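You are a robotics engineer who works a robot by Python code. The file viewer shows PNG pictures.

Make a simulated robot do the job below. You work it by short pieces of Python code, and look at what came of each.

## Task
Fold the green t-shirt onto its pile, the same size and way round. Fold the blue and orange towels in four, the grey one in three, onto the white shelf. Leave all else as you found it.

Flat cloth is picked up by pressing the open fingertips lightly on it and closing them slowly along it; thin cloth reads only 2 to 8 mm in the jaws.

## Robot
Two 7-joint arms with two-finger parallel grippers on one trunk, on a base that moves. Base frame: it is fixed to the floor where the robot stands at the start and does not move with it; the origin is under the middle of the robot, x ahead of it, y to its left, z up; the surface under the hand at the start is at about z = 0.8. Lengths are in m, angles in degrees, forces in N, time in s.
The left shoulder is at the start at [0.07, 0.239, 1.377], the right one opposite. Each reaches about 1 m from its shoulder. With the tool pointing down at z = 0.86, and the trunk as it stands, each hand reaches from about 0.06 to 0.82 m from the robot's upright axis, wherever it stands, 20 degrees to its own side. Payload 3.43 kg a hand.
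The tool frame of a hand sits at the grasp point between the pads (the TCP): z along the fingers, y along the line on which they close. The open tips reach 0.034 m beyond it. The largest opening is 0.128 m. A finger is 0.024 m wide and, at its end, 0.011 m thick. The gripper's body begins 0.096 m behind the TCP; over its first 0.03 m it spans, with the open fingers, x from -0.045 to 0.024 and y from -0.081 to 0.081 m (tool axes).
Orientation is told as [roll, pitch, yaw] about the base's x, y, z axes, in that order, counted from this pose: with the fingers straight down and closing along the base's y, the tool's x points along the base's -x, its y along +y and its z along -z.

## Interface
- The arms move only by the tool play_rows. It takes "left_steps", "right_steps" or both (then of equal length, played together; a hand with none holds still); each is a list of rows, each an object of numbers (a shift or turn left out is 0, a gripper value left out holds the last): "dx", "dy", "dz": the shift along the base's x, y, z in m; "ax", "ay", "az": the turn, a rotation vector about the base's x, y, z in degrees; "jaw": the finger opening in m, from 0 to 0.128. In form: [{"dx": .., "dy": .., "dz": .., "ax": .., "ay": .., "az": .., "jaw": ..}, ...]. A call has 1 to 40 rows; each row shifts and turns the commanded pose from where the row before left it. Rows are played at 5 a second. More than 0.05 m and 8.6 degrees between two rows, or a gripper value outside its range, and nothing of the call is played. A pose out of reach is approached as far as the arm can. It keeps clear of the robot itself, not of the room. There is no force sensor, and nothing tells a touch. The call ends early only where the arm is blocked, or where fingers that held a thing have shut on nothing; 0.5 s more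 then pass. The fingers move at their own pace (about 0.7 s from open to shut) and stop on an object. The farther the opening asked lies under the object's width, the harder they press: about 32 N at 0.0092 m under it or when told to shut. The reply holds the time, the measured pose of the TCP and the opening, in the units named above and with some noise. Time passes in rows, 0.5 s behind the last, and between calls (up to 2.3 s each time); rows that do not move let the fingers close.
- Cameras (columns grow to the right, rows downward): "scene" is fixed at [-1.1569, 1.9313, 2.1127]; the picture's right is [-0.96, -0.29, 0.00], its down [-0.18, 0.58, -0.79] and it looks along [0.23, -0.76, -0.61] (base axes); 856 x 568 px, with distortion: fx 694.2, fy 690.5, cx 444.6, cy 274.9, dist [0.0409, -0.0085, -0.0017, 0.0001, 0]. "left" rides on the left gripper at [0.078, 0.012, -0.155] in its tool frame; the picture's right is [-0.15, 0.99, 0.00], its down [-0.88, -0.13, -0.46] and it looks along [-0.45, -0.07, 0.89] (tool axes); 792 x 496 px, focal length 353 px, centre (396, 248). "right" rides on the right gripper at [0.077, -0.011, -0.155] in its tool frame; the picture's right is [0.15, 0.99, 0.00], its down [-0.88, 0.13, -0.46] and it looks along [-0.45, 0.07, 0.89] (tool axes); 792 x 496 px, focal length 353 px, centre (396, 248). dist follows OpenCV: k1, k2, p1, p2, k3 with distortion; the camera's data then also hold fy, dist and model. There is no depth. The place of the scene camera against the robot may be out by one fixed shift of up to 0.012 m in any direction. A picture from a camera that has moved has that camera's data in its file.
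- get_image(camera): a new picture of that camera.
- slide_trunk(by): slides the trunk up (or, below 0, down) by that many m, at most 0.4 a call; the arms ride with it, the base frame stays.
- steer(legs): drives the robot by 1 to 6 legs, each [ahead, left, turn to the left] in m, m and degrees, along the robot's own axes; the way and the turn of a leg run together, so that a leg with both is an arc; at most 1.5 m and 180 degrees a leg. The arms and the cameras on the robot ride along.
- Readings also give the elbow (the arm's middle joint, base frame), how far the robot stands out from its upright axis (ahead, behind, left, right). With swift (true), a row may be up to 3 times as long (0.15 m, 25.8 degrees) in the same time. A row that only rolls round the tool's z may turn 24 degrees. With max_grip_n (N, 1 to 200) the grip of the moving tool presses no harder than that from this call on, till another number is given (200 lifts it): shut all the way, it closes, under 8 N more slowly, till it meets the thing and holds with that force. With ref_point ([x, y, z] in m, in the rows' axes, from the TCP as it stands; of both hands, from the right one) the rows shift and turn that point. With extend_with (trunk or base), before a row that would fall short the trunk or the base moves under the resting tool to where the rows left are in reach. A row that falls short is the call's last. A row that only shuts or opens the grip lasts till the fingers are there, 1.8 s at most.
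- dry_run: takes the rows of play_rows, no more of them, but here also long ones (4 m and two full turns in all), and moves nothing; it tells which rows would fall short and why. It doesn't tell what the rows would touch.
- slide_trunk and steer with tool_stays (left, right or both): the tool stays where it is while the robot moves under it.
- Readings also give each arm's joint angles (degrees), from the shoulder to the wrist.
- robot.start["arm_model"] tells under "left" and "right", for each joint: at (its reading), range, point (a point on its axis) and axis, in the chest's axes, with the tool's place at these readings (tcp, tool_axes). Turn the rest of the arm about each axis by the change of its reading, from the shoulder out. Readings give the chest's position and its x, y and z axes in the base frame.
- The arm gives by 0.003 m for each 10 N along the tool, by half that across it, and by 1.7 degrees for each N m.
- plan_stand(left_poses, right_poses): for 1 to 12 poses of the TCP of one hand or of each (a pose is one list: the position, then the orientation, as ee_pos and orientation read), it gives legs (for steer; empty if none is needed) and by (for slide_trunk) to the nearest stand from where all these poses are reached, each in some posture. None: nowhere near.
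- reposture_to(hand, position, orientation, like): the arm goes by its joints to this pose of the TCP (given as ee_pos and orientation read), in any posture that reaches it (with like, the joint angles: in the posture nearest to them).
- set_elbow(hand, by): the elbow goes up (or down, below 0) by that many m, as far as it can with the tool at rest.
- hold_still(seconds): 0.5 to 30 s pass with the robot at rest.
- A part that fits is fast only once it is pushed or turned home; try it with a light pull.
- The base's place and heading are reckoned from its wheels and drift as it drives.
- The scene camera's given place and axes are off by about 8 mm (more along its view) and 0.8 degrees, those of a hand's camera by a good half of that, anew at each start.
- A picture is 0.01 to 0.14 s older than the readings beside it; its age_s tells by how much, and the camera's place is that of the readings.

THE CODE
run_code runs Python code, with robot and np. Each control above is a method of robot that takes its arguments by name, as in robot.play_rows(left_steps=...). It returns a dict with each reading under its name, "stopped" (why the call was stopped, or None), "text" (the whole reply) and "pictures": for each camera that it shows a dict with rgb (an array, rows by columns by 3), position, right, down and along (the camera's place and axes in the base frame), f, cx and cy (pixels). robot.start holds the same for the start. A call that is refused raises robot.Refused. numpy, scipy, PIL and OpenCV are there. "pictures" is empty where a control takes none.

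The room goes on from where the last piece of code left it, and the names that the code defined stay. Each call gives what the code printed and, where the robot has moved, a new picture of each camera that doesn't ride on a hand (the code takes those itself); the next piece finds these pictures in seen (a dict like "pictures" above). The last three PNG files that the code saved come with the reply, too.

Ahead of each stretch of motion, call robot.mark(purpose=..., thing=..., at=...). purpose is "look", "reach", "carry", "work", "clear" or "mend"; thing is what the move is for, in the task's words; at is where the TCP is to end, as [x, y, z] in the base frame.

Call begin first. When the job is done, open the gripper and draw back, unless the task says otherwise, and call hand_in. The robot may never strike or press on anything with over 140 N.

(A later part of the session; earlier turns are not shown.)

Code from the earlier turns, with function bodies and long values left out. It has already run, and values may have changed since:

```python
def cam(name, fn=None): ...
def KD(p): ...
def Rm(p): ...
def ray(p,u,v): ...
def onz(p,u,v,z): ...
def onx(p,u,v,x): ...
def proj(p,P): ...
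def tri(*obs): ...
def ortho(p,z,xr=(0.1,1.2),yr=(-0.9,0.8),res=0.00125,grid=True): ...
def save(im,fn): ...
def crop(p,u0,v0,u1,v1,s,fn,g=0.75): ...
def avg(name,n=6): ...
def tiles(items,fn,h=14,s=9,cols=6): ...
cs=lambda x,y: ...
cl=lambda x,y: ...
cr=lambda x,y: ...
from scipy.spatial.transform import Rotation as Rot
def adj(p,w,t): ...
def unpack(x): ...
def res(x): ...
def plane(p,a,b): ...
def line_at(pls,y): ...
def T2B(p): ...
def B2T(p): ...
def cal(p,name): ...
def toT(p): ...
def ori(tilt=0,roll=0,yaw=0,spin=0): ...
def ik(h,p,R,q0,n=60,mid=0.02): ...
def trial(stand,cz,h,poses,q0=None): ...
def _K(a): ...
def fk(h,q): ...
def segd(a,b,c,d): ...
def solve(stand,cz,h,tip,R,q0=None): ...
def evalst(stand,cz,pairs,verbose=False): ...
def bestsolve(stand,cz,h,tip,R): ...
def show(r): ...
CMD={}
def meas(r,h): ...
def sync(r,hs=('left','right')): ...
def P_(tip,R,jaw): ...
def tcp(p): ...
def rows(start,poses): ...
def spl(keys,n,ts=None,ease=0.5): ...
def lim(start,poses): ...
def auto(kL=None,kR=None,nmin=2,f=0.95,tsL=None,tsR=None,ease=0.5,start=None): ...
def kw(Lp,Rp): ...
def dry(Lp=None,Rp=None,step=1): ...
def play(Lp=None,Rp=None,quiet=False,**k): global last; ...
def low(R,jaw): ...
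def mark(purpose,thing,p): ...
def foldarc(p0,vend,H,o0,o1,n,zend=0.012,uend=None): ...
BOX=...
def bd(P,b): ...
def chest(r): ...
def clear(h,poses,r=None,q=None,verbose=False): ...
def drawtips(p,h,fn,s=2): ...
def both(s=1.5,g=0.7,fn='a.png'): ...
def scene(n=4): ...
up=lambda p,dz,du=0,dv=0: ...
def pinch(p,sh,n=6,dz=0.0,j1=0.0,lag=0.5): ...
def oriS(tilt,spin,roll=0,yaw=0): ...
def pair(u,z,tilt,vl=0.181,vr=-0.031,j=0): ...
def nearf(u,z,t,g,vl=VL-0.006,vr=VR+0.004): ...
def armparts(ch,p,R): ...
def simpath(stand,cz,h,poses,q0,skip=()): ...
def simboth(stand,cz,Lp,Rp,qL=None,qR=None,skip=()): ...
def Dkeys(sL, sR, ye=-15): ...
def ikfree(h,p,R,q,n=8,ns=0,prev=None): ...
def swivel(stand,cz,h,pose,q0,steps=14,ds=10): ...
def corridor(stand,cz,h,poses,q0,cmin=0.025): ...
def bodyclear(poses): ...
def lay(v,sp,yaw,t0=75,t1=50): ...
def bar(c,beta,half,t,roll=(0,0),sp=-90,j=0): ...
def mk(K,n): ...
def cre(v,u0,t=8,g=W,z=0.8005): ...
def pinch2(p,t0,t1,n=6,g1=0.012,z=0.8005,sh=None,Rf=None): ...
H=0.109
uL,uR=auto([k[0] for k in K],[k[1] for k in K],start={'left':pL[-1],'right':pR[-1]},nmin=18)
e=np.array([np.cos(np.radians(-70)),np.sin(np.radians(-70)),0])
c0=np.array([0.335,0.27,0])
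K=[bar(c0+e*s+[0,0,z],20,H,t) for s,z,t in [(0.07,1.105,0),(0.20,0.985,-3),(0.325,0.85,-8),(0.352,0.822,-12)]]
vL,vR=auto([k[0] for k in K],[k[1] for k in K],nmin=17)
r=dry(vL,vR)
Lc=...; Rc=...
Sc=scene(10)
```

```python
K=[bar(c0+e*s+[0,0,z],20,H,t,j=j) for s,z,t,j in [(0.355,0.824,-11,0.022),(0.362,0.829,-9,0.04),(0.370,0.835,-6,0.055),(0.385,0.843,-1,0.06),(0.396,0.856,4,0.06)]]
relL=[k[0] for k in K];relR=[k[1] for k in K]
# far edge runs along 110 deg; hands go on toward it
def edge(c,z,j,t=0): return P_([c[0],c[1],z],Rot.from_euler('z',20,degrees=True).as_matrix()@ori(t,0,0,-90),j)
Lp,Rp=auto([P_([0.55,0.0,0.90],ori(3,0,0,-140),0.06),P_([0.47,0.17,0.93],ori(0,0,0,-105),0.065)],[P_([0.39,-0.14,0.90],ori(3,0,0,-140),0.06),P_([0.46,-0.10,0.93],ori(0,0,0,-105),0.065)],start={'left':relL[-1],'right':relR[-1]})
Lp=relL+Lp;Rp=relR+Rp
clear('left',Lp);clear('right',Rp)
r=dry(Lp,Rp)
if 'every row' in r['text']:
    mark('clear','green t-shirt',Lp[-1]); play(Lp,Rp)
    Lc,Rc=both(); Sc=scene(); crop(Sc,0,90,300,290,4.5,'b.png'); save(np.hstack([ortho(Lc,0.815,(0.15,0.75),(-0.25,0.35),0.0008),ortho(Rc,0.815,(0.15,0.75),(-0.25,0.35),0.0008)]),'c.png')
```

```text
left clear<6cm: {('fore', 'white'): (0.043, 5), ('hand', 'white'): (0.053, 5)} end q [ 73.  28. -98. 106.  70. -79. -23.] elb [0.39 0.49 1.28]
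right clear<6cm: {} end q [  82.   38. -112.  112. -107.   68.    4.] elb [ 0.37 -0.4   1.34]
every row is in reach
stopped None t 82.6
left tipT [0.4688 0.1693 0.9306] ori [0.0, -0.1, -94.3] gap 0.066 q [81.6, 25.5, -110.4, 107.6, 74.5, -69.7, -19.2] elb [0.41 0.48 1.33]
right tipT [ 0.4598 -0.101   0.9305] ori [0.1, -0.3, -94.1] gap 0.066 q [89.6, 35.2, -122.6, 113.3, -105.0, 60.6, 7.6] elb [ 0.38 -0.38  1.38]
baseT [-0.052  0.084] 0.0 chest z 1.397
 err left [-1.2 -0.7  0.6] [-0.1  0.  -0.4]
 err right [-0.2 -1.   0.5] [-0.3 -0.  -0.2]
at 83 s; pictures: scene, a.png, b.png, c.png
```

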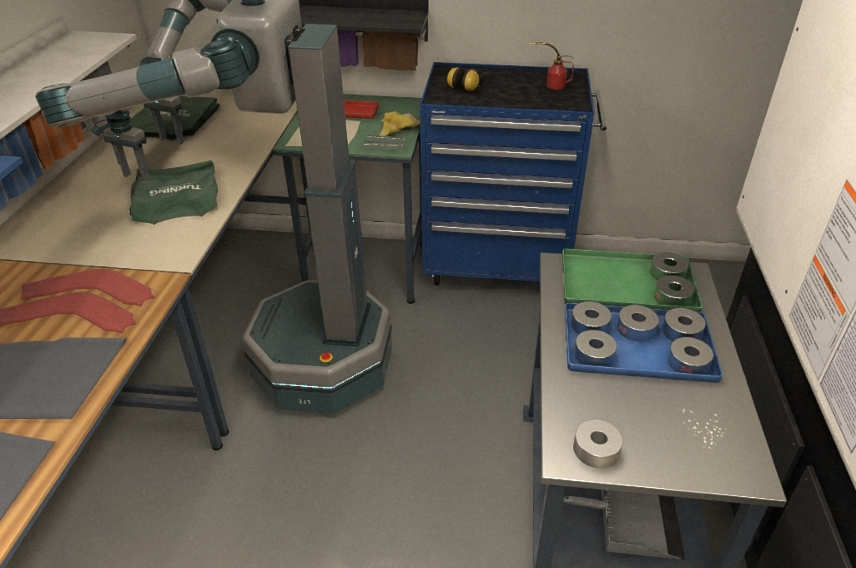

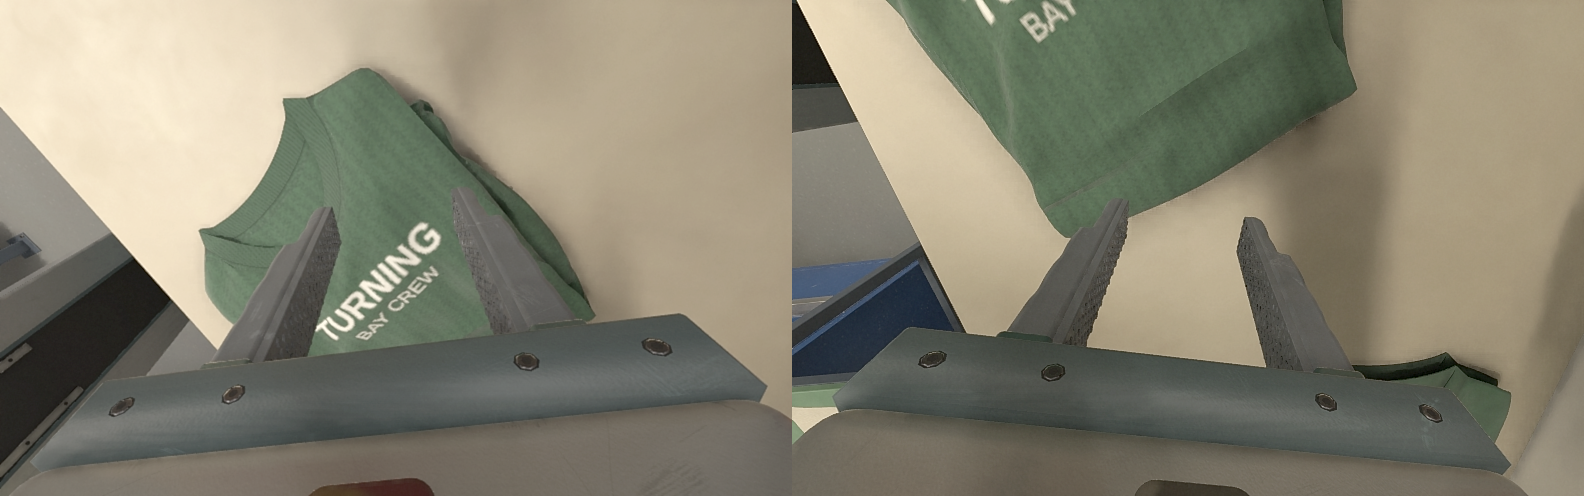

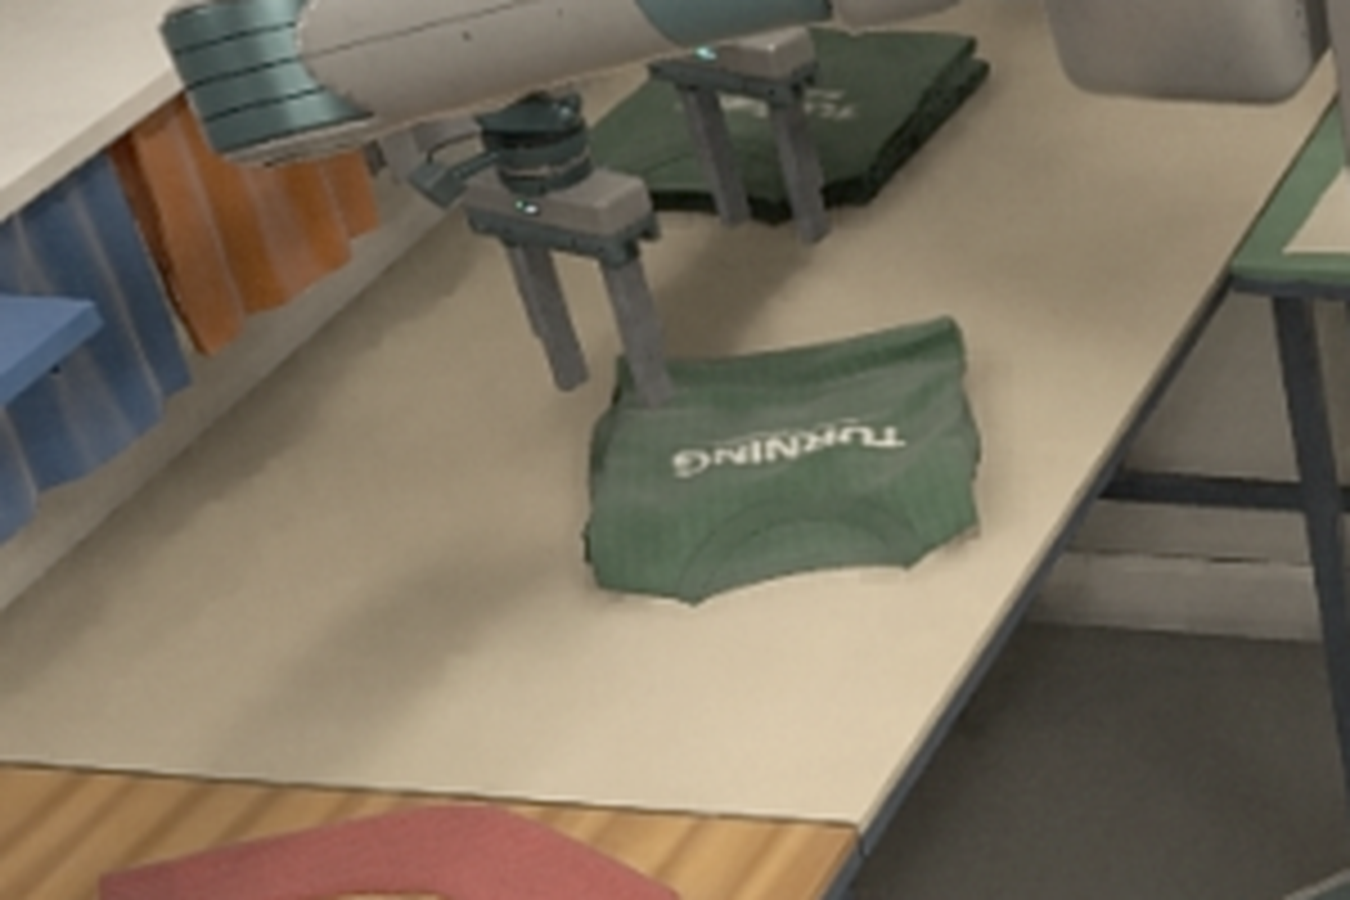

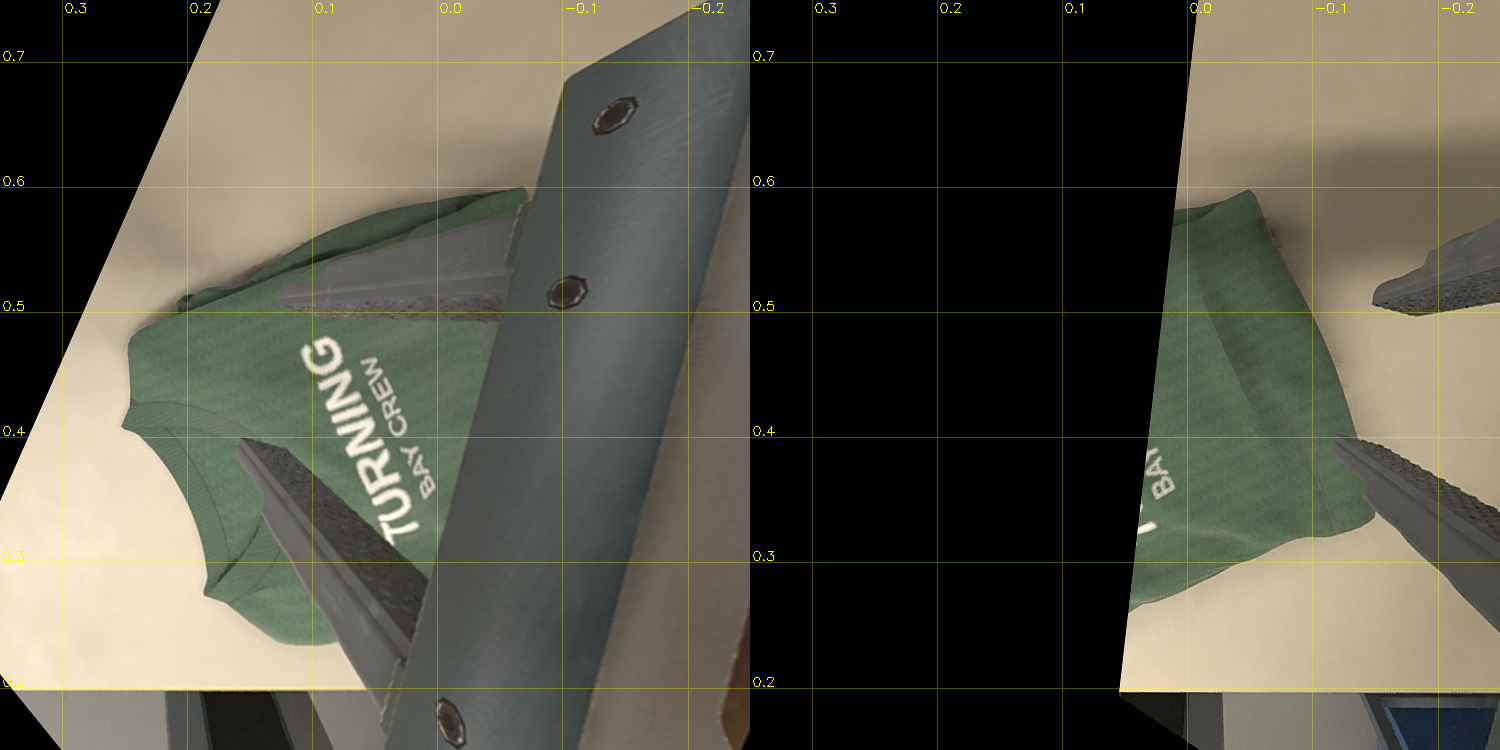

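```python
nv=np.array([np.cos(np.radians(22)),np.sin(np.radians(22)),0]); av=np.array([nv[1],-nv[0],0])
eL=np.array([0.513,0.182,0]); eR=np.array([0.589,0.001,0])
W=0.062
def Rg(t,yaw=22,roll=0): return Rot.from_euler('z',yaw,degrees=True).as_matrix()@ori(t,roll,0,-90)
def eg(ep,t=-8,g=W):
    c=ep+nv*(0.009-g/2); c[2]=0.8005+low(Rg(t),g); return P_(c,Rg(t),g)
dL,dR=eg(eL),eg(eR)
pL=pinch2(dL,-8,-12,sh=-nv,Rf=Rg);pR=pinch2(dR,-8,-12,sh=-nv,Rf=Rg)
N0=np.array([0.333,0.221,0])
for p in (pL,pR): print(p[-1][0].round(3),'s',(p[-1][0]-N0)@av,'n',(p[-1][0]-N0)@nv)
def moved(p,s0,s1):
    Rz=Rot.from_euler('z',s1[2]-s0[2],degrees=True).as_matrix()
    return P_(Rz@(p[0]-[s0[0],s0[1],0])+[s1[0],s1[1],0],Rz@p[1],p[2])
S1_=(-0.052,0.084,0)
Hh=np.linalg.norm(pL[-1][0]-pR[-1][0])/2; print(Hh)
for S2 in [(0.07,-0.02,-22),(0.12,-0.015,-22),(0.16,-0.01,-22),(0.14,-0.01,-28)]:
    print(S2,[moved(p[-1],S1_,S2)[0].round(3) for p in (pL,pR)])
    K2=[bar([0.50,-0.40,0.87],90,Hh,0,(-5,-10)),bar([0.56,-0.52,0.89],90,Hh,8,(-8,-18)),bar([0.66,-0.555,0.88],90,Hh,12,(-10,-20)),bar([0.776,-0.555,0.855],90,Hh,12,(-10,-20))]
    for cz in (1.2,1.3):
        print('  ',cz,'L',corridor(S2,cz,'left',[k[0] for k in K2],[70,20,-100,90,60,-60,-30],0.04),'R',corridor(S2,cz,'right',[k[1] for k in K2],[60,20,-90,100,-120,70,0],0.04))
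```

```text
[0.469 0.164 0.804] s 0.10358935714296888 n 0.1052834366788012
[ 0.545 -0.017  0.804] s 0.2998797359191667 n 0.10794561621759688
0.09815421539597775
(0.07, -0.02, -22) [array([ 0.584, -0.141,  0.804]), array([ 0.586, -0.337,  0.804])]
   1.2 L ['1.00-1.41', '1.01-1.36', "X((12, 2, 0.02, 'white'))", 'far'] R ['1.34-1.34', '1.03-1.03', '0.99-1.05', '1.08-1.21']
   1.3 L ['1.01-1.41', '1.03-1.36', "X((10, 2, 0.02, 'white'))", 'far'] R ['1.06-1.37', '1.01-1.07', '1.06-1.08', "X((-11, 5, 0.097, 'white'))"]
(0.12, -0.015, -22) [array([ 0.634, -0.136,  0.804]), array([ 0.636, -0.332,  0.804])]
   1.2 L ['1.01-1.42', '1.02-1.35', "X((10, 2, 0.02, 'white'))", "X((1, 2, 0.003, 'wtow'))"] R ['1.34-1.34', "X((5, 6, 0.025, 'dtow'))", '0.96-1.03', '1.03-1.26']
   1.3 L ['1.01-1.43', '1.02-1.35', "X((9, 2, 0.02, 'white'))", "X((-12, 4, -0.005, 'white'))"] R ['1.07-1.37', '1.00-1.05', '1.03-1.07', '1.10-1.28']
(0.16, -0.01, -22) [array([ 0.674, -0.131,  0.804]), array([ 0.676, -0.327,  0.804])]
   1.2 L ['1.00-1.41', '1.03-1.34', "X((9, 2, 0.02, 'white'))", "X((0, 2, 0.0, 'wtow'))"] R ["X((4, 3, 0.035, 'dark'))", "X((3, 6, 0.027, 'dtow'))", '0.95-1.03', '1.00-1.08']
   1.3 L ['1.02-1.42', '1.02-1.09', "X((8, 2, 0.02, 'white'))", "X((2, 2, 0.0, 'wtow'))"] R ['1.06-1.36', '1.00-1.04', '1.01-1.05', '1.07-1.30']
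(0.14, -0.01, -28) [array([ 0.638, -0.184,  0.804]), array([ 0.62 , -0.379,  0.804])]
   1.2 L ['1.38-1.43', '1.03-1.39', "X((17, 2, 0.02, 'white'))", "X((1, 2, 0.006, 'wtow'))"] R ['1.35-1.35', '1.02-1.02', '0.97-1.04', '1.04-1.25']
   1.3 L ['1.02-1.42', '1.01-1.39', "X((16, 2, 0.02, 'white'))", "X((3, 2, 0.006, 'wtow'))"] R ['1.06-1.37', '0.99-1.06', '1.03-1.06', '1.11-1.27']
at 83 s; pictures: none, as the robot has not moved
```

```python
def ony(p,u,v,y):
    o,d=ray(p,u,v); return o+d*(y-o[1])/d[1]
for hw in (0.10,0.13): print([(ony(Sc,u,v,0.084+hw)-[-0.052,0.084,1.397]).round(3) for u,v in [(236,108),(285,112),(218,25)]])
BOX['dtow']=([-0.4,-0.85,0.95],[0.42,-0.735,1.17])
for S2 in [(0.05,-0.02,-25),(0.09,0.0,-25),(0.12,0.02,-30),(0.09,-0.015,-32)]:
    print(S2,[moved(p[-1],S1_,S2)[0].round(3) for p in (pL,pR)])
    K2=[bar([0.50,-0.36,0.86],90,Hh,10,(-5,-10)),bar([0.57,-0.49,0.885],88,Hh,25,(-8,-18)),bar([0.66,-0.553,0.88],89,Hh,32,(-10,-20)),bar([0.776,-0.556,0.855],90,Hh,30,(-10,-20))]
    for cz in (1.15,1.22):
        print('  ',cz,'L',corridor(S2,cz,'left',[k[0] for k in K2],[70,20,-100,90,60,-60,-30],0.035),'R',corridor(S2,cz,'right',[k[1] for k in K2],[60,20,-90,100,-120,70,0],0.035))
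```

```text
[array([ 0.125,  0.1  , -0.192]), array([-0.028,  0.1  , -0.196]), array([0.13 , 0.1  , 0.058])]
[array([ 0.112,  0.13 , -0.178]), array([-0.038,  0.13 , -0.182]), array([0.117, 0.13 , 0.068])]
(0.05, -0.02, -25) [array([ 0.557, -0.168,  0.804]), array([ 0.549, -0.364,  0.804])]
   1.15 L ['1.03-1.41', '1.01-1.37', '0.95-1.29', '1.01-1.15'] R ['1.00-1.35', '0.91-0.99', '0.90-1.03', '0.98-1.09']
   1.22 L ['1.02-1.41', '0.99-1.38', '0.98-1.31', '1.05-1.16'] R ['0.99-1.36', '0.93-1.06', '0.96-1.06', '1.03-1.24']
(0.09, 0.0, -25) [array([ 0.597, -0.148,  0.804]), array([ 0.589, -0.344,  0.804])]
   1.15 L ['1.02-1.42', '1.03-1.35', '0.96-1.27', '1.00-1.12'] R ['1.01-1.32', '0.91-1.00', '0.90-1.06', '0.96-1.07']
   1.22 L ['1.04-1.42', '1.01-1.36', '0.99-1.28', '1.05-1.14'] R ['1.00-1.35', '0.92-1.07', '0.93-1.06', '1.01-1.10']
(0.12, 0.02, -30) [array([ 0.612, -0.171,  0.804]), array([ 0.587, -0.366,  0.804])]
   1.15 L ['1.34-1.43', '1.06-1.36', '0.94-1.30', '0.97-1.09'] R ['1.01-1.32', '0.91-1.07', '0.90-1.06', '0.96-1.09']
   1.22 L ['1.03-1.42', '1.03-1.38', '0.98-1.30', '1.01-1.10'] R ['1.00-1.36', '0.91-1.07', '0.93-1.08', '1.01-1.25']
(0.09, -0.015, -32) [array([ 0.575, -0.223,  0.804]), array([ 0.543, -0.417,  0.804])]
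   1.15 L ['1.35-1.43', '1.06-1.39', '0.90-1.32', '0.94-1.09'] R ['1.00-1.36', '0.90-1.01', '0.91-1.07', '0.98-1.09']
   1.22 L ['1.04-1.41', '1.05-1.40', '0.94-1.33', '0.98-1.10'] R ['1.01-1.36', '0.92-1.05', '0.95-1.07', '1.03-1.24']
at 83 s; pictures: none, as the robot has not moved
```

```python
LOG=[]
mark('reach','green t-shirt',dL)
last=robot.slide_trunk(by=-0.19,tool_stays='both'); show(last)
for h in CMD: print(h,((meas(last,h)[0]-CMD[h][0])*1000).round(1))
sync(last)
Lp,Rp=auto([up(dL,0.06),dL],[up(dR,0.06),dR],nmin=8)
clear('left',Lp+pL);clear('right',Rp+pR)
r=dry(Lp+pL,Rp+pR)
```

```text
stopped None t 85.9
left tipT [0.4687 0.1693 0.9314] ori [0.0, -0.2, -94.3] gap 0.066 q [98.9, 28.4, -101.8, 115.3, 93.7, -79.6, -19.7] elb [0.41 0.5  1.26]
right tipT [ 0.4596 -0.1003  0.9309] ori [0.1, -0.3, -94.1] gap 0.066 q [109.1, 39.3, -115.6, 121.2, -84.2, 71.5, 2.9] elb [ 0.35 -0.4   1.31]
baseT [-0.052  0.084] 0.0 chest z 1.2067
left [-1.3 -0.7  1.4]
right [-0.4 -0.3  0.9]
left clear<6cm: {('upper', 'blue'): (0.06, 7)} end q [  81.   28. -100.  101.   92.  -77.    4.] elb [0.41 0.49 1.14]
right clear<6cm: {('fore', 'white'): (0.002, 5), ('hand', 'white'): (0.012, 5)} end q [  88.   19. -109.   84.  -81.   79.  -50.] elb [ 0.43 -0.27  1.18]
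every row is in reach
at 86 s; pictures: scene
```

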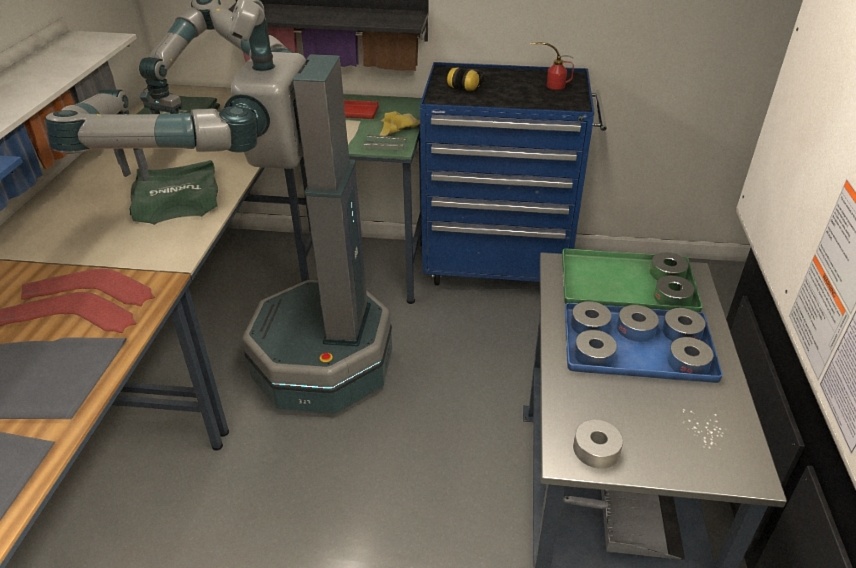

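```python
Lp,Rp=auto([P_(dL[0]+[0,0,0.06],Rg(0,12),W),dL],[P_(dR[0]+[-0.008,-0.005,0.055],Rg(7,12),W),dR],nmin=9)
clear('left',Lp+pL);clear('right',Rp+pR)
r=dry(Lp+pL,Rp+pR)
if 'every row' in r['text']:
    mark('reach','green t-shirt',dL); play(Lp,Rp); Lc,Rc=both(fn='c.png')
```

```text
left clear<6cm: {('upper', 'blue'): (0.06, 6)} end q [ 81.  28. -99. 101.  92. -77.   4.] elb [0.41 0.49 1.14]
right clear<6cm: {} end q [  88.   19. -110.   84.  -81.   79.  -50.] elb [ 0.43 -0.27  1.18]
every row is in reach
stopped None t 88.4
left tipT [0.4924 0.1742 0.8065] ori [-8.2, -0.1, -56.7] gap 0.06 q [86.3, 27.5, -105.4, 101.5, 91.4, -72.8, 5.2] elb [0.41 0.49 1.17]
right tipT [ 0.5681 -0.0061  0.8064] ori [-8.2, 0.1, -56.7] gap 0.0632 q [92.0, 17.7, -114.5, 83.4, -79.5, 72.5, -49.8] elb [ 0.44 -0.26  1.21]
baseT [-0.052  0.084] 0.0 chest z 1.207
 err left [-0.2  0.5  0.2] [-0.2  0.1  0.2]
 err right [-0.5  1.1  0.1] [0.  0.2 0.2]
at 89 s; pictures: scene, c.png
```

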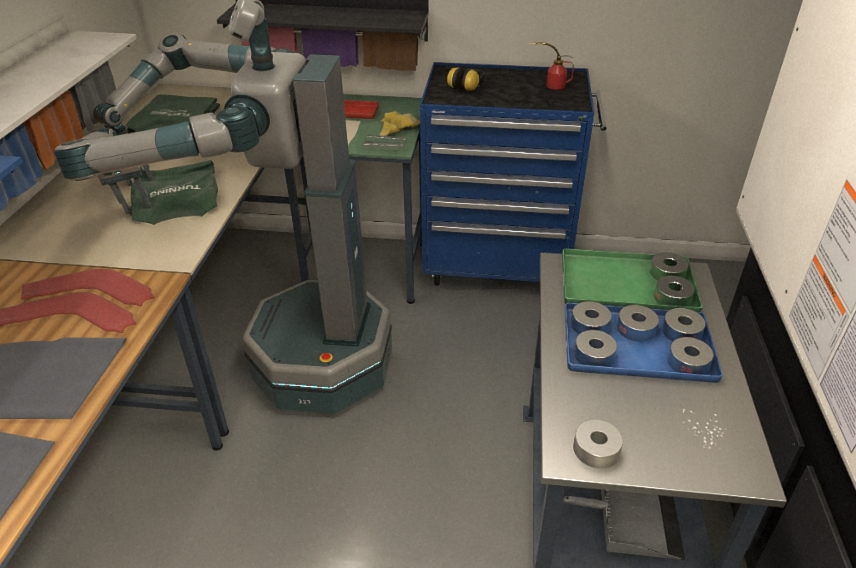

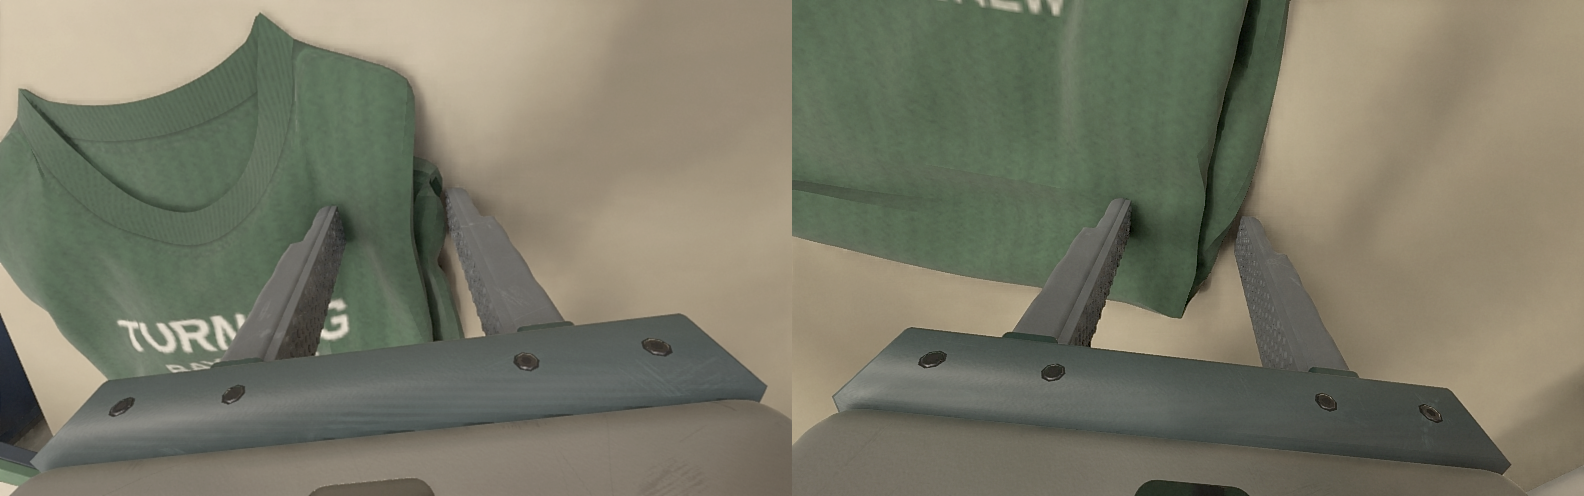

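```python
pL=pinch2(dL,-8,-12,sh=-nv,Rf=Rg,z=0.799);pR=pinch2(dR,-8,-12,sh=-nv,Rf=Rg,z=0.799)
pL=[up(dL,-0.002)]+pL;pR=[up(dR,-0.002)]+pR
mark('work','green t-shirt',pL[-1]); play(pL,pR); Lc,Rc=both(fn='c.png')
if min(last['left_finger_gap'],last['right_finger_gap'])>0.005:
    a,b=CMD['left'],CMD['right']
    Lp,Rp=auto([P_(a[0]+[0,0,0.035],Rg(3),0),P_(a[0]+[0,0,0.088]+nv*0.003,Rg(25,22,-5),0)],[P_(b[0]+[0,0,0.035],Rg(3),0),P_(b[0]+[0,0,0.088]+nv*0.003,Rg(25,22,-10),0)],nmin=7)
    clear('left',Lp);clear('right',Rp)
    mark('carry','green t-shirt',Lp[-1]); play(Lp,Rp); Lc,Rc=both(); Sc=scene(); crop(Sc,0,90,300,290,4.5,'b.png')
```

```text
stopped None t 90.8
left tipT [0.4712 0.1644 0.8073] ori [-11.7, -0.3, -56.9] gap 0.01 q [85.2, 27.4, -104.3, 102.2, 94.0, -73.2, 4.9] elb [0.41 0.49 1.17]
right tipT [ 0.5465 -0.0149  0.8086] ori [-11.7, 0.4, -56.8] gap 0.0076 q [91.9, 18.5, -114.4, 84.6, -77.3, 74.9, -50.0] elb [ 0.43 -0.26  1.21]
baseT [-0.052  0.084] -0.1 chest z 1.207
 err left [1.8 0.1 4.8] [-0.2 -0.4  0. ]
 err right [1.  1.7 6.1] [ 0.5 -0.1  0.1]
left clear<6cm: {} end q [  95.   23. -109.  130.   60.  -87.   44.] elb [0.42 0.46 1.23]
right clear<6cm: {} end q [ 100.   28. -116.  121. -122.   70.  -12.] elb [ 0.41 -0.33  1.26]
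stopped None t 93.2
left tipT [0.4721 0.1665 0.8895] ori [25.0, -4.9, -57.0] gap 0.0092 q [96.6, 22.1, -110.6, 130.7, 60.6, -86.1, 45.8] elb [0.42 0.46 1.24]
right tipT [ 0.5482 -0.0144  0.8905] ori [24.9, -9.8, -56.6] gap 0.0072 q [102.9, 26.9, -118.8, 122.5, -121.5, 68.0, -9.4] elb [ 0.41 -0.32  1.28]
baseT [-0.052  0.084] 0.0 chest z 1.2059
 err left [-0.1  0.9 -1. ] [ 0.1  0.  -0.1]
 err right [ 0.   1.1 -0. ] [0.1 0.2 0.3]
at 94 s; pictures: scene, c.png, a.png, b.png
```

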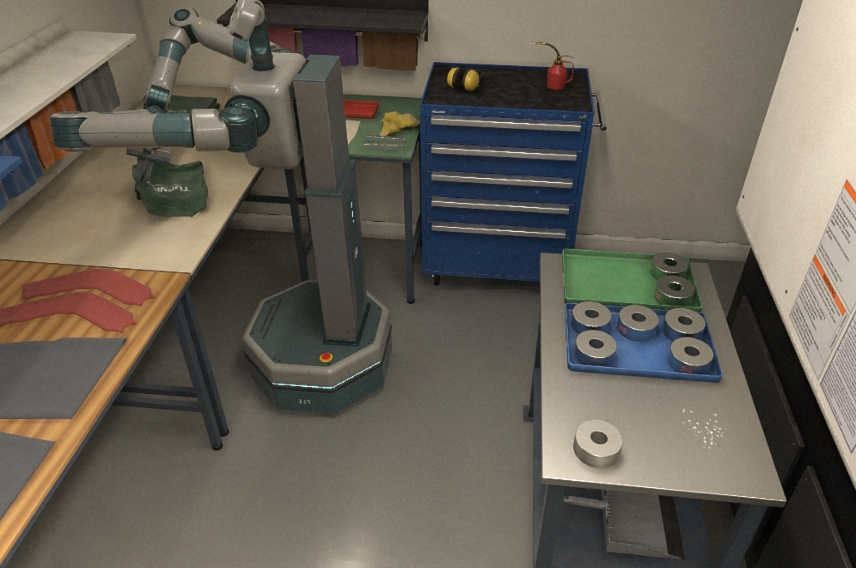

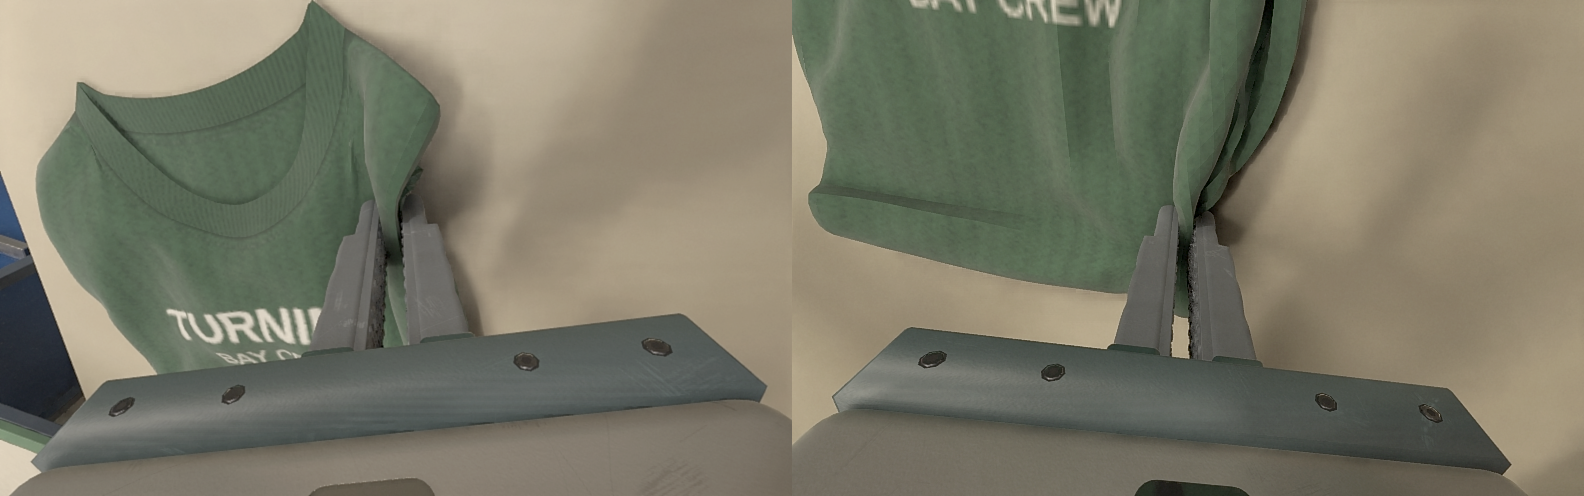

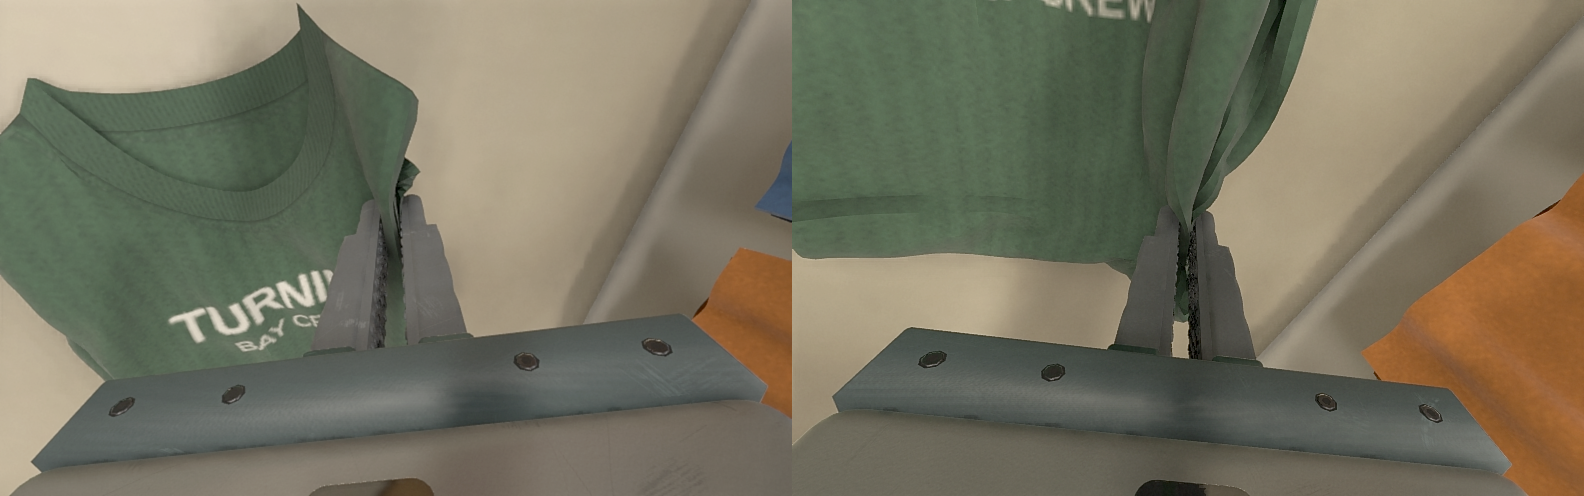

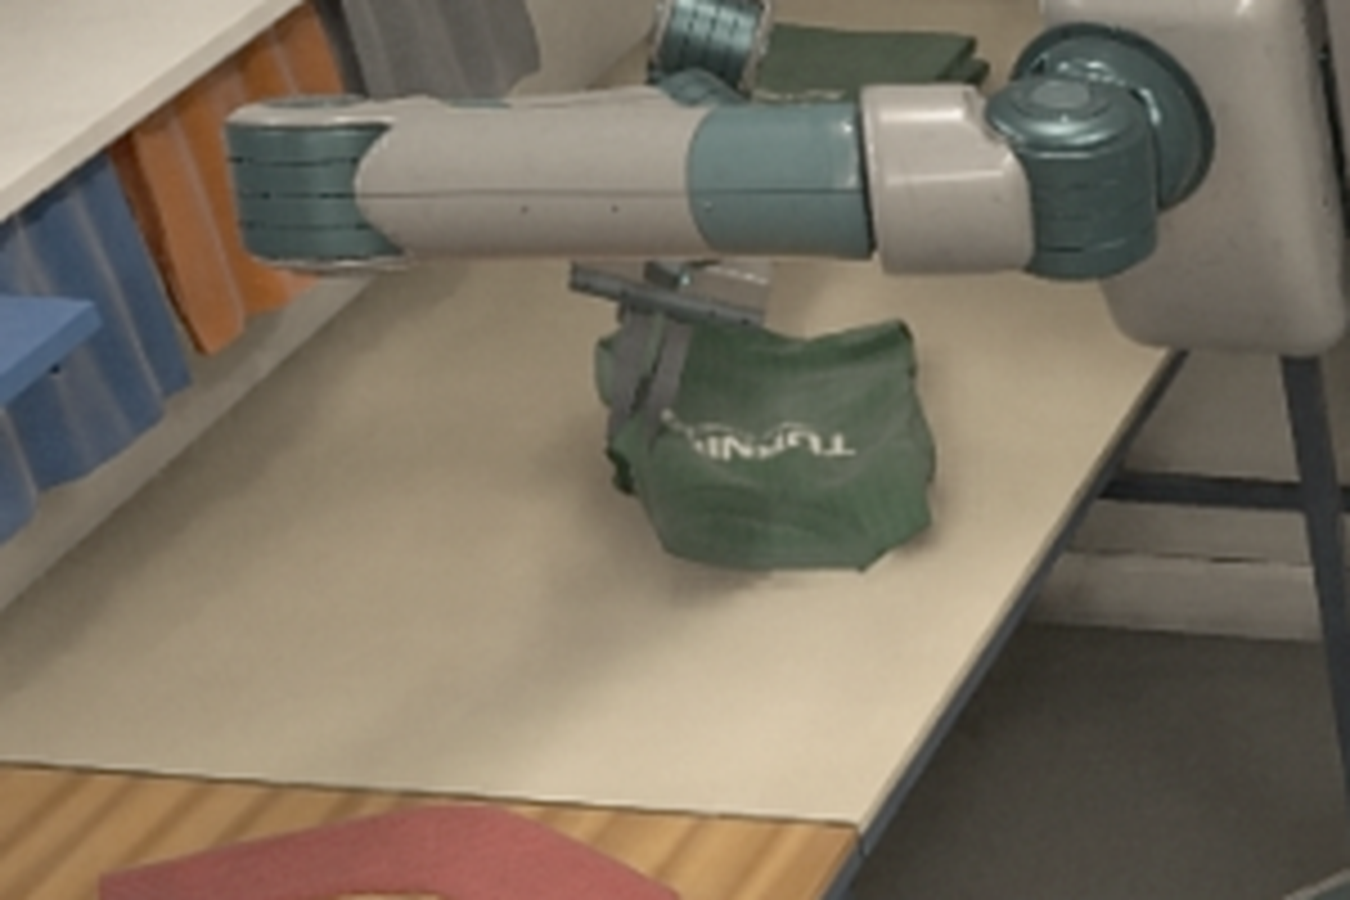

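```python
S2=(0.06,-0.015,-24)
for h in ('left','right'):
    p=moved(CMD[h],S1_,S2); print(h,p[0].round(3))
    out,_=swivel(S2,1.206,h,p,last[h+'_joint angles'],steps=14,ds=7)
    for r in out:
        if 0.92<r[0][2]<1.3: print('  ',r[0],r[1:5],r[5].round())
```

```text
left [ 0.572 -0.154  0.891]
   [0.56 0.14 0.95] (-13, 6, 0.087, 'table') [  49.   17.  -57.  129.   34. -128.    6.]
   [0.57 0.14 0.96] (-11, 6, 0.103, 'table') [  52.   19.  -60.  129.   37. -126.   10.]
   [0.58 0.15 0.98] (-8, 6, 0.108, 'wtow') [  54.   20.  -63.  129.   40. -123.   13.]
   [0.59 0.15 1.  ] (-6, 6, 0.097, 'wtow') [  57.   22.  -67.  129.   43. -121.   17.]
   [0.6  0.16 1.02] (-3, 6, 0.086, 'wtow') [  61.   23.  -71.  129.   45. -118.   20.]
   [0.61 0.16 1.04] (0, 6, 0.077, 'wtow') [  64.   24.  -74.  129.   48. -115.   23.]
   [0.62 0.16 1.06] (3, 6, 0.068, 'wtow') [  67.   24.  -78.  129.   50. -112.   26.]
   [0.63 0.16 1.08] (6, 6, 0.055, 'white') [  71.   25.  -82.  129.   52. -109.   28.]
   [0.63 0.16 1.1 ] (9, 6, 0.032, 'white') [  75.   25.  -86.  129.   53. -106.   31.]
   [0.64 0.16 1.13] (12, 6, 0.009, 'white') [  78.   25.  -90.  129.   55. -103.   33.]
   [0.64 0.16 1.15] (15, 4, -0.014, 'white') [ 82.  25. -94. 129.  56. -99.  36.]
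   [0.64 0.15 1.17] (15, 4, -0.037, 'white') [ 86.  25. -98. 129.  58. -96.  38.]
   [0.64 0.15 1.2 ] (15, 4, -0.06, 'white') [  89.   24. -103.  129.   59.  -92.   40.]
   [0.64 0.14 1.22] (15, 4, -0.059, 'white') [  93.   23. -107.  129.   60.  -89.   42.]
   [0.64 0.13 1.24] (15, 4, -0.038, 'white') [  96.   22. -111.  129.   61.  -85.   44.]
   [0.64 0.13 1.26] (15, 4, -0.015, 'white') [ 100.   21. -115.  129.   62.  -81.   46.]
   [0.63 0.12 1.29] (15, 4, 0.003, 'white') [ 103.   19. -119.  129.   62.  -77.   49.]
right [ 0.568 -0.35   0.891]
   [ 0.26 -0.54  0.99] (6, 6, 0.13, 'table') [  54.   26.  -58.  121. -140.  109.  -45.]
   [ 0.26 -0.55  1.01] (8, 6, 0.121, 'dtow') [  57.   27.  -62.  121. -138.  107.  -42.]
   [ 0.27 -0.56  1.03] (11, 6, 0.099, 'dark') [  61.   28.  -66.  121. -136.  104.  -39.]
   [ 0.27 -0.57  1.05] (14, 6, 0.078, 'dark') [  64.   30.  -70.  121. -134.  101.  -36.]
   [ 0.27 -0.58  1.07] (16, 6, 0.056, 'dark') [  67.   30.  -75.  121. -132.   99.  -33.]
   [ 0.28 -0.59  1.09] (19, 6, 0.036, 'dark') [  71.   31.  -79.  121. -130.   96.  -31.]
   [ 0.28 -0.59  1.11] (22, 6, 0.016, 'dark') [  74.   32.  -84.  121. -129.   93.  -28.]
   [ 0.28 -0.59  1.13] (23, 4, -0.002, 'dark') [  78.   32.  -88.  121. -128.   90.  -26.]
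   [ 0.29 -0.6   1.15] (23, 4, -0.016, 'dark') [  82.   32.  -93.  121. -126.   87.  -24.]
   [ 0.29 -0.6   1.17] (23, 4, -0.02, 'dark') [  85.   32.  -97.  121. -125.   84.  -22.]
   [ 0.29 -0.59  1.19] (23, 4, -0.019, 'dark') [  89.   31. -101.  121. -124.   81.  -19.]
   [ 0.3  -0.59  1.21] (23, 4, -0.015, 'dark') [  92.   30. -106.  121. -123.   77.  -17.]
   [ 0.3  -0.59  1.24] (23, 4, -0.004, 'dark') [  96.   29. -110.  121. -122.   74.  -15.]
   [ 0.31 -0.58  1.26] (23, 4, 0.013, 'dark') [  99.   28. -115.  121. -122.   71.  -13.]
   [ 0.31 -0.57  1.28] (23, 4, 0.033, 'dark') [ 102.   27. -119.  121. -121.   67.  -10.]
at 94 s; pictures: none, as the robot has not moved
```

```python
mark('carry','green t-shirt',CMD['left'])
last=robot.set_elbow(hand='left',by=-0.165); print(last['text'][:200]); show(last)
last=robot.set_elbow(hand='right',by=-0.25); show(last)
for h in CMD: print(h,((meas(last,h)[0]-CMD[h][0])*1000).round(1))
```

```text
time_s: 95.1
left_ee_pos: [0.4176, 0.2477, 0.9205]
left_orientation: [24.9, -4.9, -57.0]
left_finger_gap: 0.0092
left_joint angles: [70.0, 24.6, -81.2, 130.6, 51.2, -111.0, 28.9]
left_elbow: [0.299, 0
stopped None t 95.1
left tipT [0.4717 0.1656 0.8898] ori [24.9, -4.9, -57.0] gap 0.0092 q [70.0, 24.6, -81.2, 130.6, 51.2, -111.0, 28.9] elb [0.4  0.47 1.07]
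right tipT [ 0.5479 -0.0146  0.8903] ori [24.9, -9.8, -56.5] gap 0.0072 q [102.7, 26.9, -118.8, 122.5, -121.7, 68.0, -9.3] elb [ 0.41 -0.32  1.28]
baseT [-0.052  0.084] 0.0 chest z 1.2076
stopped None t 97.4
left tipT [0.4719 0.1655 0.8899] ori [24.9, -4.9, -57.0] gap 0.0092 q [70.1, 24.6, -81.2, 130.6, 51.4, -111.1, 28.9] elb [0.4  0.47 1.07]
right tipT [ 0.5474 -0.0152  0.8901] ori [25.0, -9.9, -56.6] gap 0.0072 q [62.0, 29.2, -68.0, 122.7, -135.0, 103.8, -36.6] elb [ 0.37 -0.34  1.03]
baseT [-0.052  0.084] -0.1 chest z 1.2063
left [-0.3  0.  -0.7]
right [-0.8  0.3 -0.4]
at 97 s; pictures: scene
```

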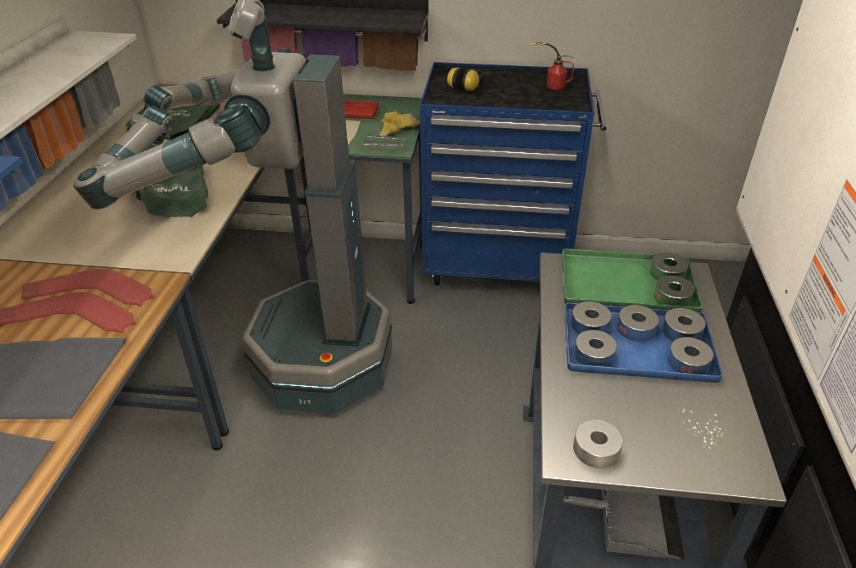

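```python
def stand(r=None):
    b=(r or last)['robot x, y, heading']; p=B2T([b[0],b[1],0]); return (p[0],p[1],b[2]-11.1)
def legto(s1):
    s0=stand(); dth=s1[2]-s0[2]; d=np.array([s1[0]-s0[0],s1[1]-s0[1],0])
    k=1 if abs(dth)<0.1 else np.radians(dth/2)/np.sin(np.radians(dth/2))
    b=Rot.from_euler('z',-(s0[2]+dth/2),degrees=True).apply(d)*k
    return [float(b[0]),float(b[1]),float(dth)]
print(legto(S2))
mark('carry','green t-shirt',moved(CMD['right'],S1_,S2))
last=robot.steer(legs=[legto(S2)]); show(last); sync(last)
Lc,Rc=both(); Sc=scene(); crop(Sc,60,60,300,240,5.5,'b.png')
```

```text
[0.13094958098407045, -0.07405851702966862, -23.9]
stopped None t 99.5
left tipT [ 0.5733 -0.1536  0.8893] ori [25.0, -4.9, -80.8] gap 0.0092 q [70.1, 24.5, -81.2, 130.6, 51.2, -111.2, 29.1] elb [0.63 0.16 1.07]
right tipT [ 0.5694 -0.3491  0.8894] ori [25.1, -10.0, -80.6] gap 0.0072 q [62.0, 29.1, -68.2, 122.6, -135.2, 103.9, -36.4] elb [ 0.27 -0.57  1.03]
baseT [ 0.06  -0.018] -23.8 chest z 1.2062
at 100 s; pictures: scene, a.png, b.png
```

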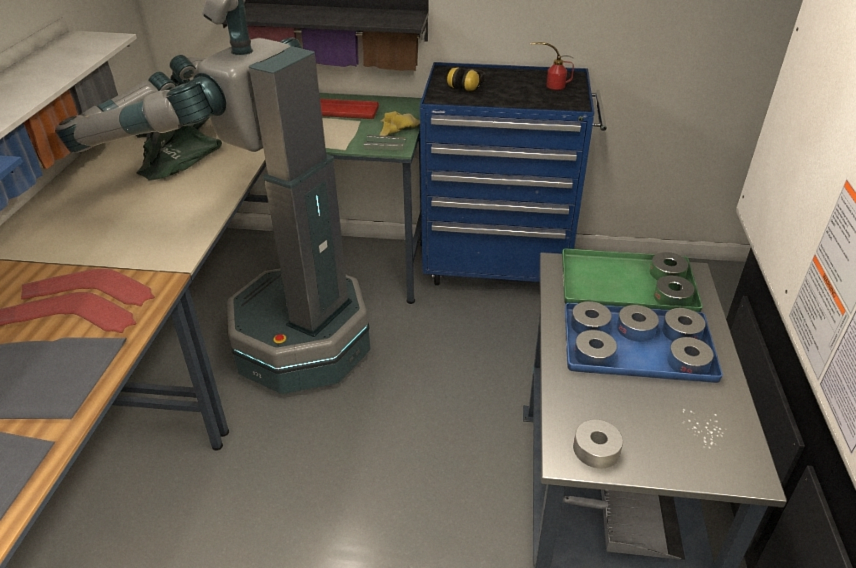

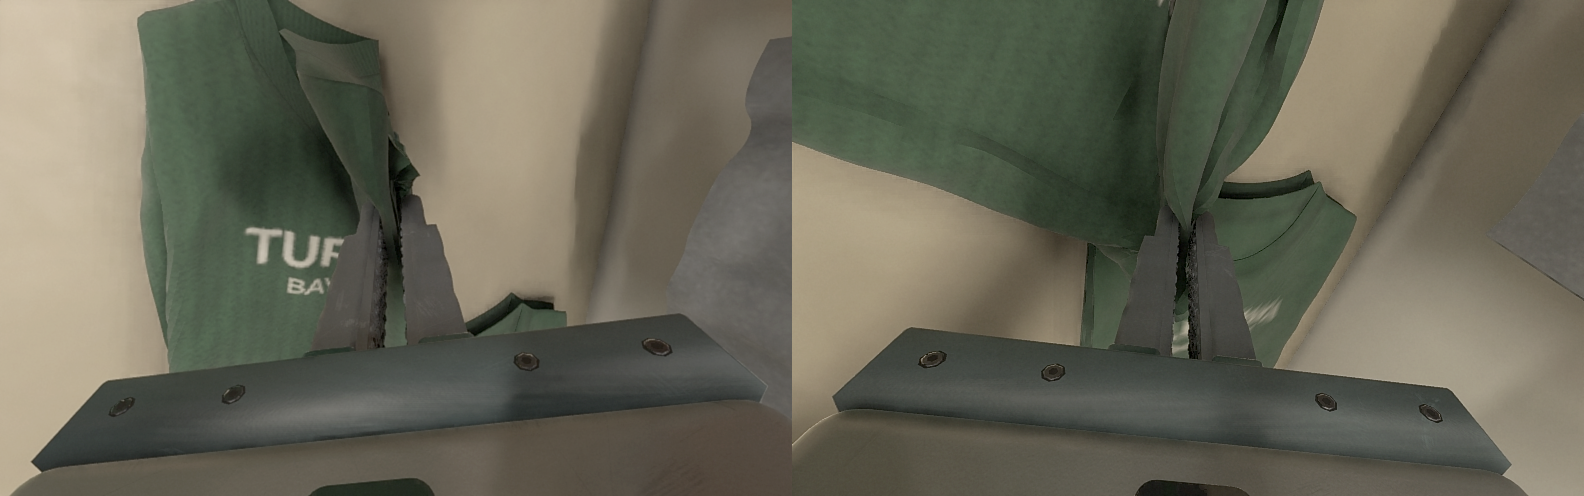

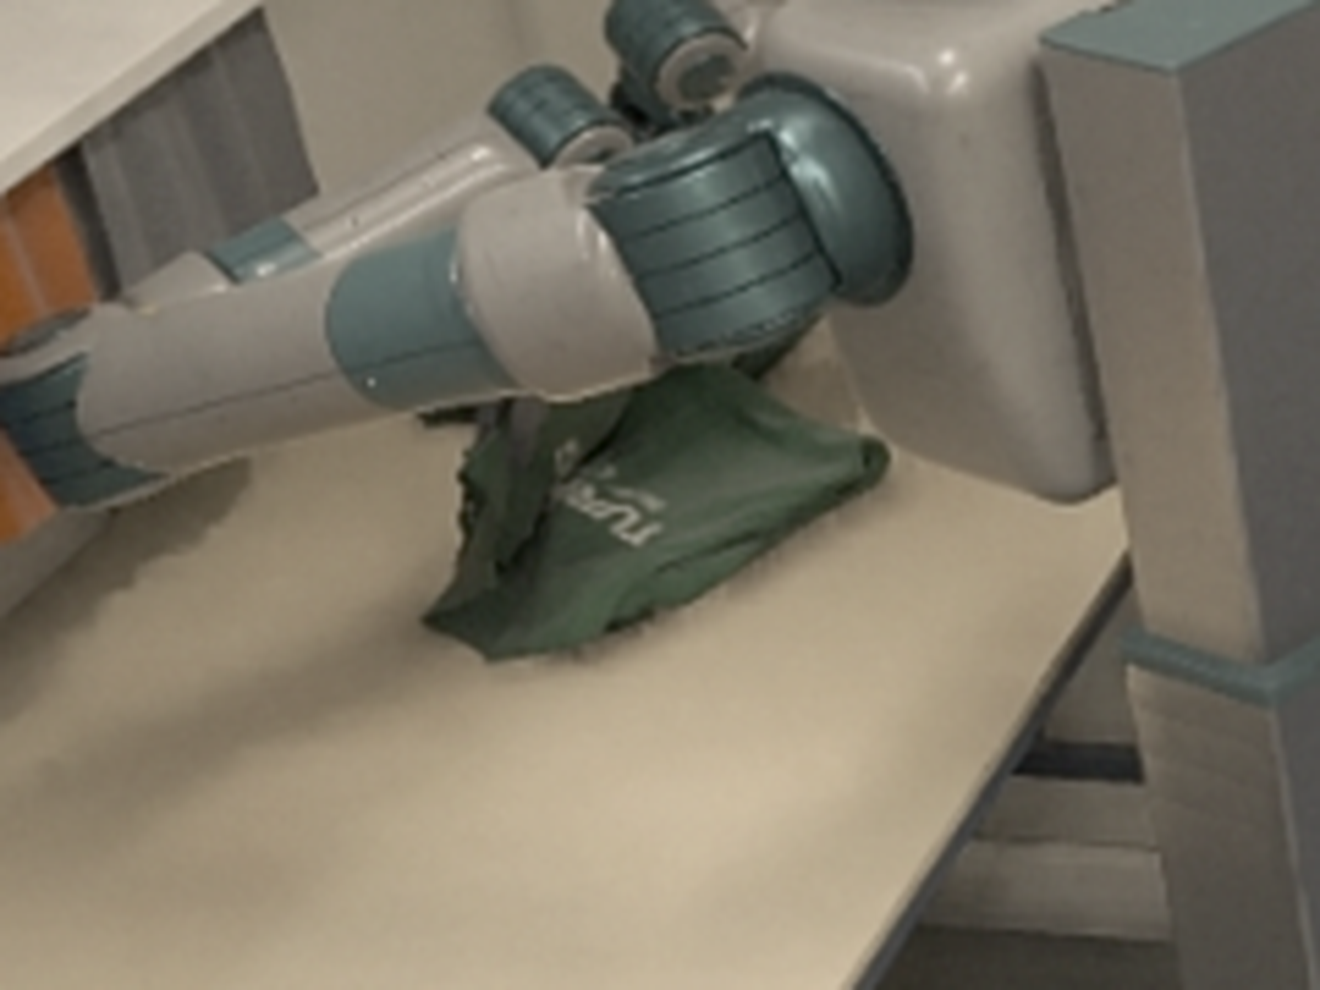

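```python
save(np.hstack([ortho(Lc,0.81,(0.2,0.9),(-0.6,0.1),0.001),ortho(Sc,0.81,(0.2,0.9),(-0.6,0.1),0.001)]),'a.png')
save(ortho(Rc,0.833,(0.2,0.9),(-0.8,-0.1),0.001),'b.png')
print('pile neck far tip',onz(Rc,1319-792,182,0.833).round(3),'far-left',onz(Rc,1357-792,215,0.833).round(3),'near edge',onz(Rc,1093-792,260,0.833).round(3),'L:',onz(Lc,567,312,0.833).round(3))
```

```text
pile neck far tip [ 0.722 -0.353  0.833] far-left [ 0.797 -0.392  0.833] near edge [ 0.528 -0.415  0.833] L: [ 0.808 -0.399  0.833]
at 100 s; pictures: a.png, b.png
```

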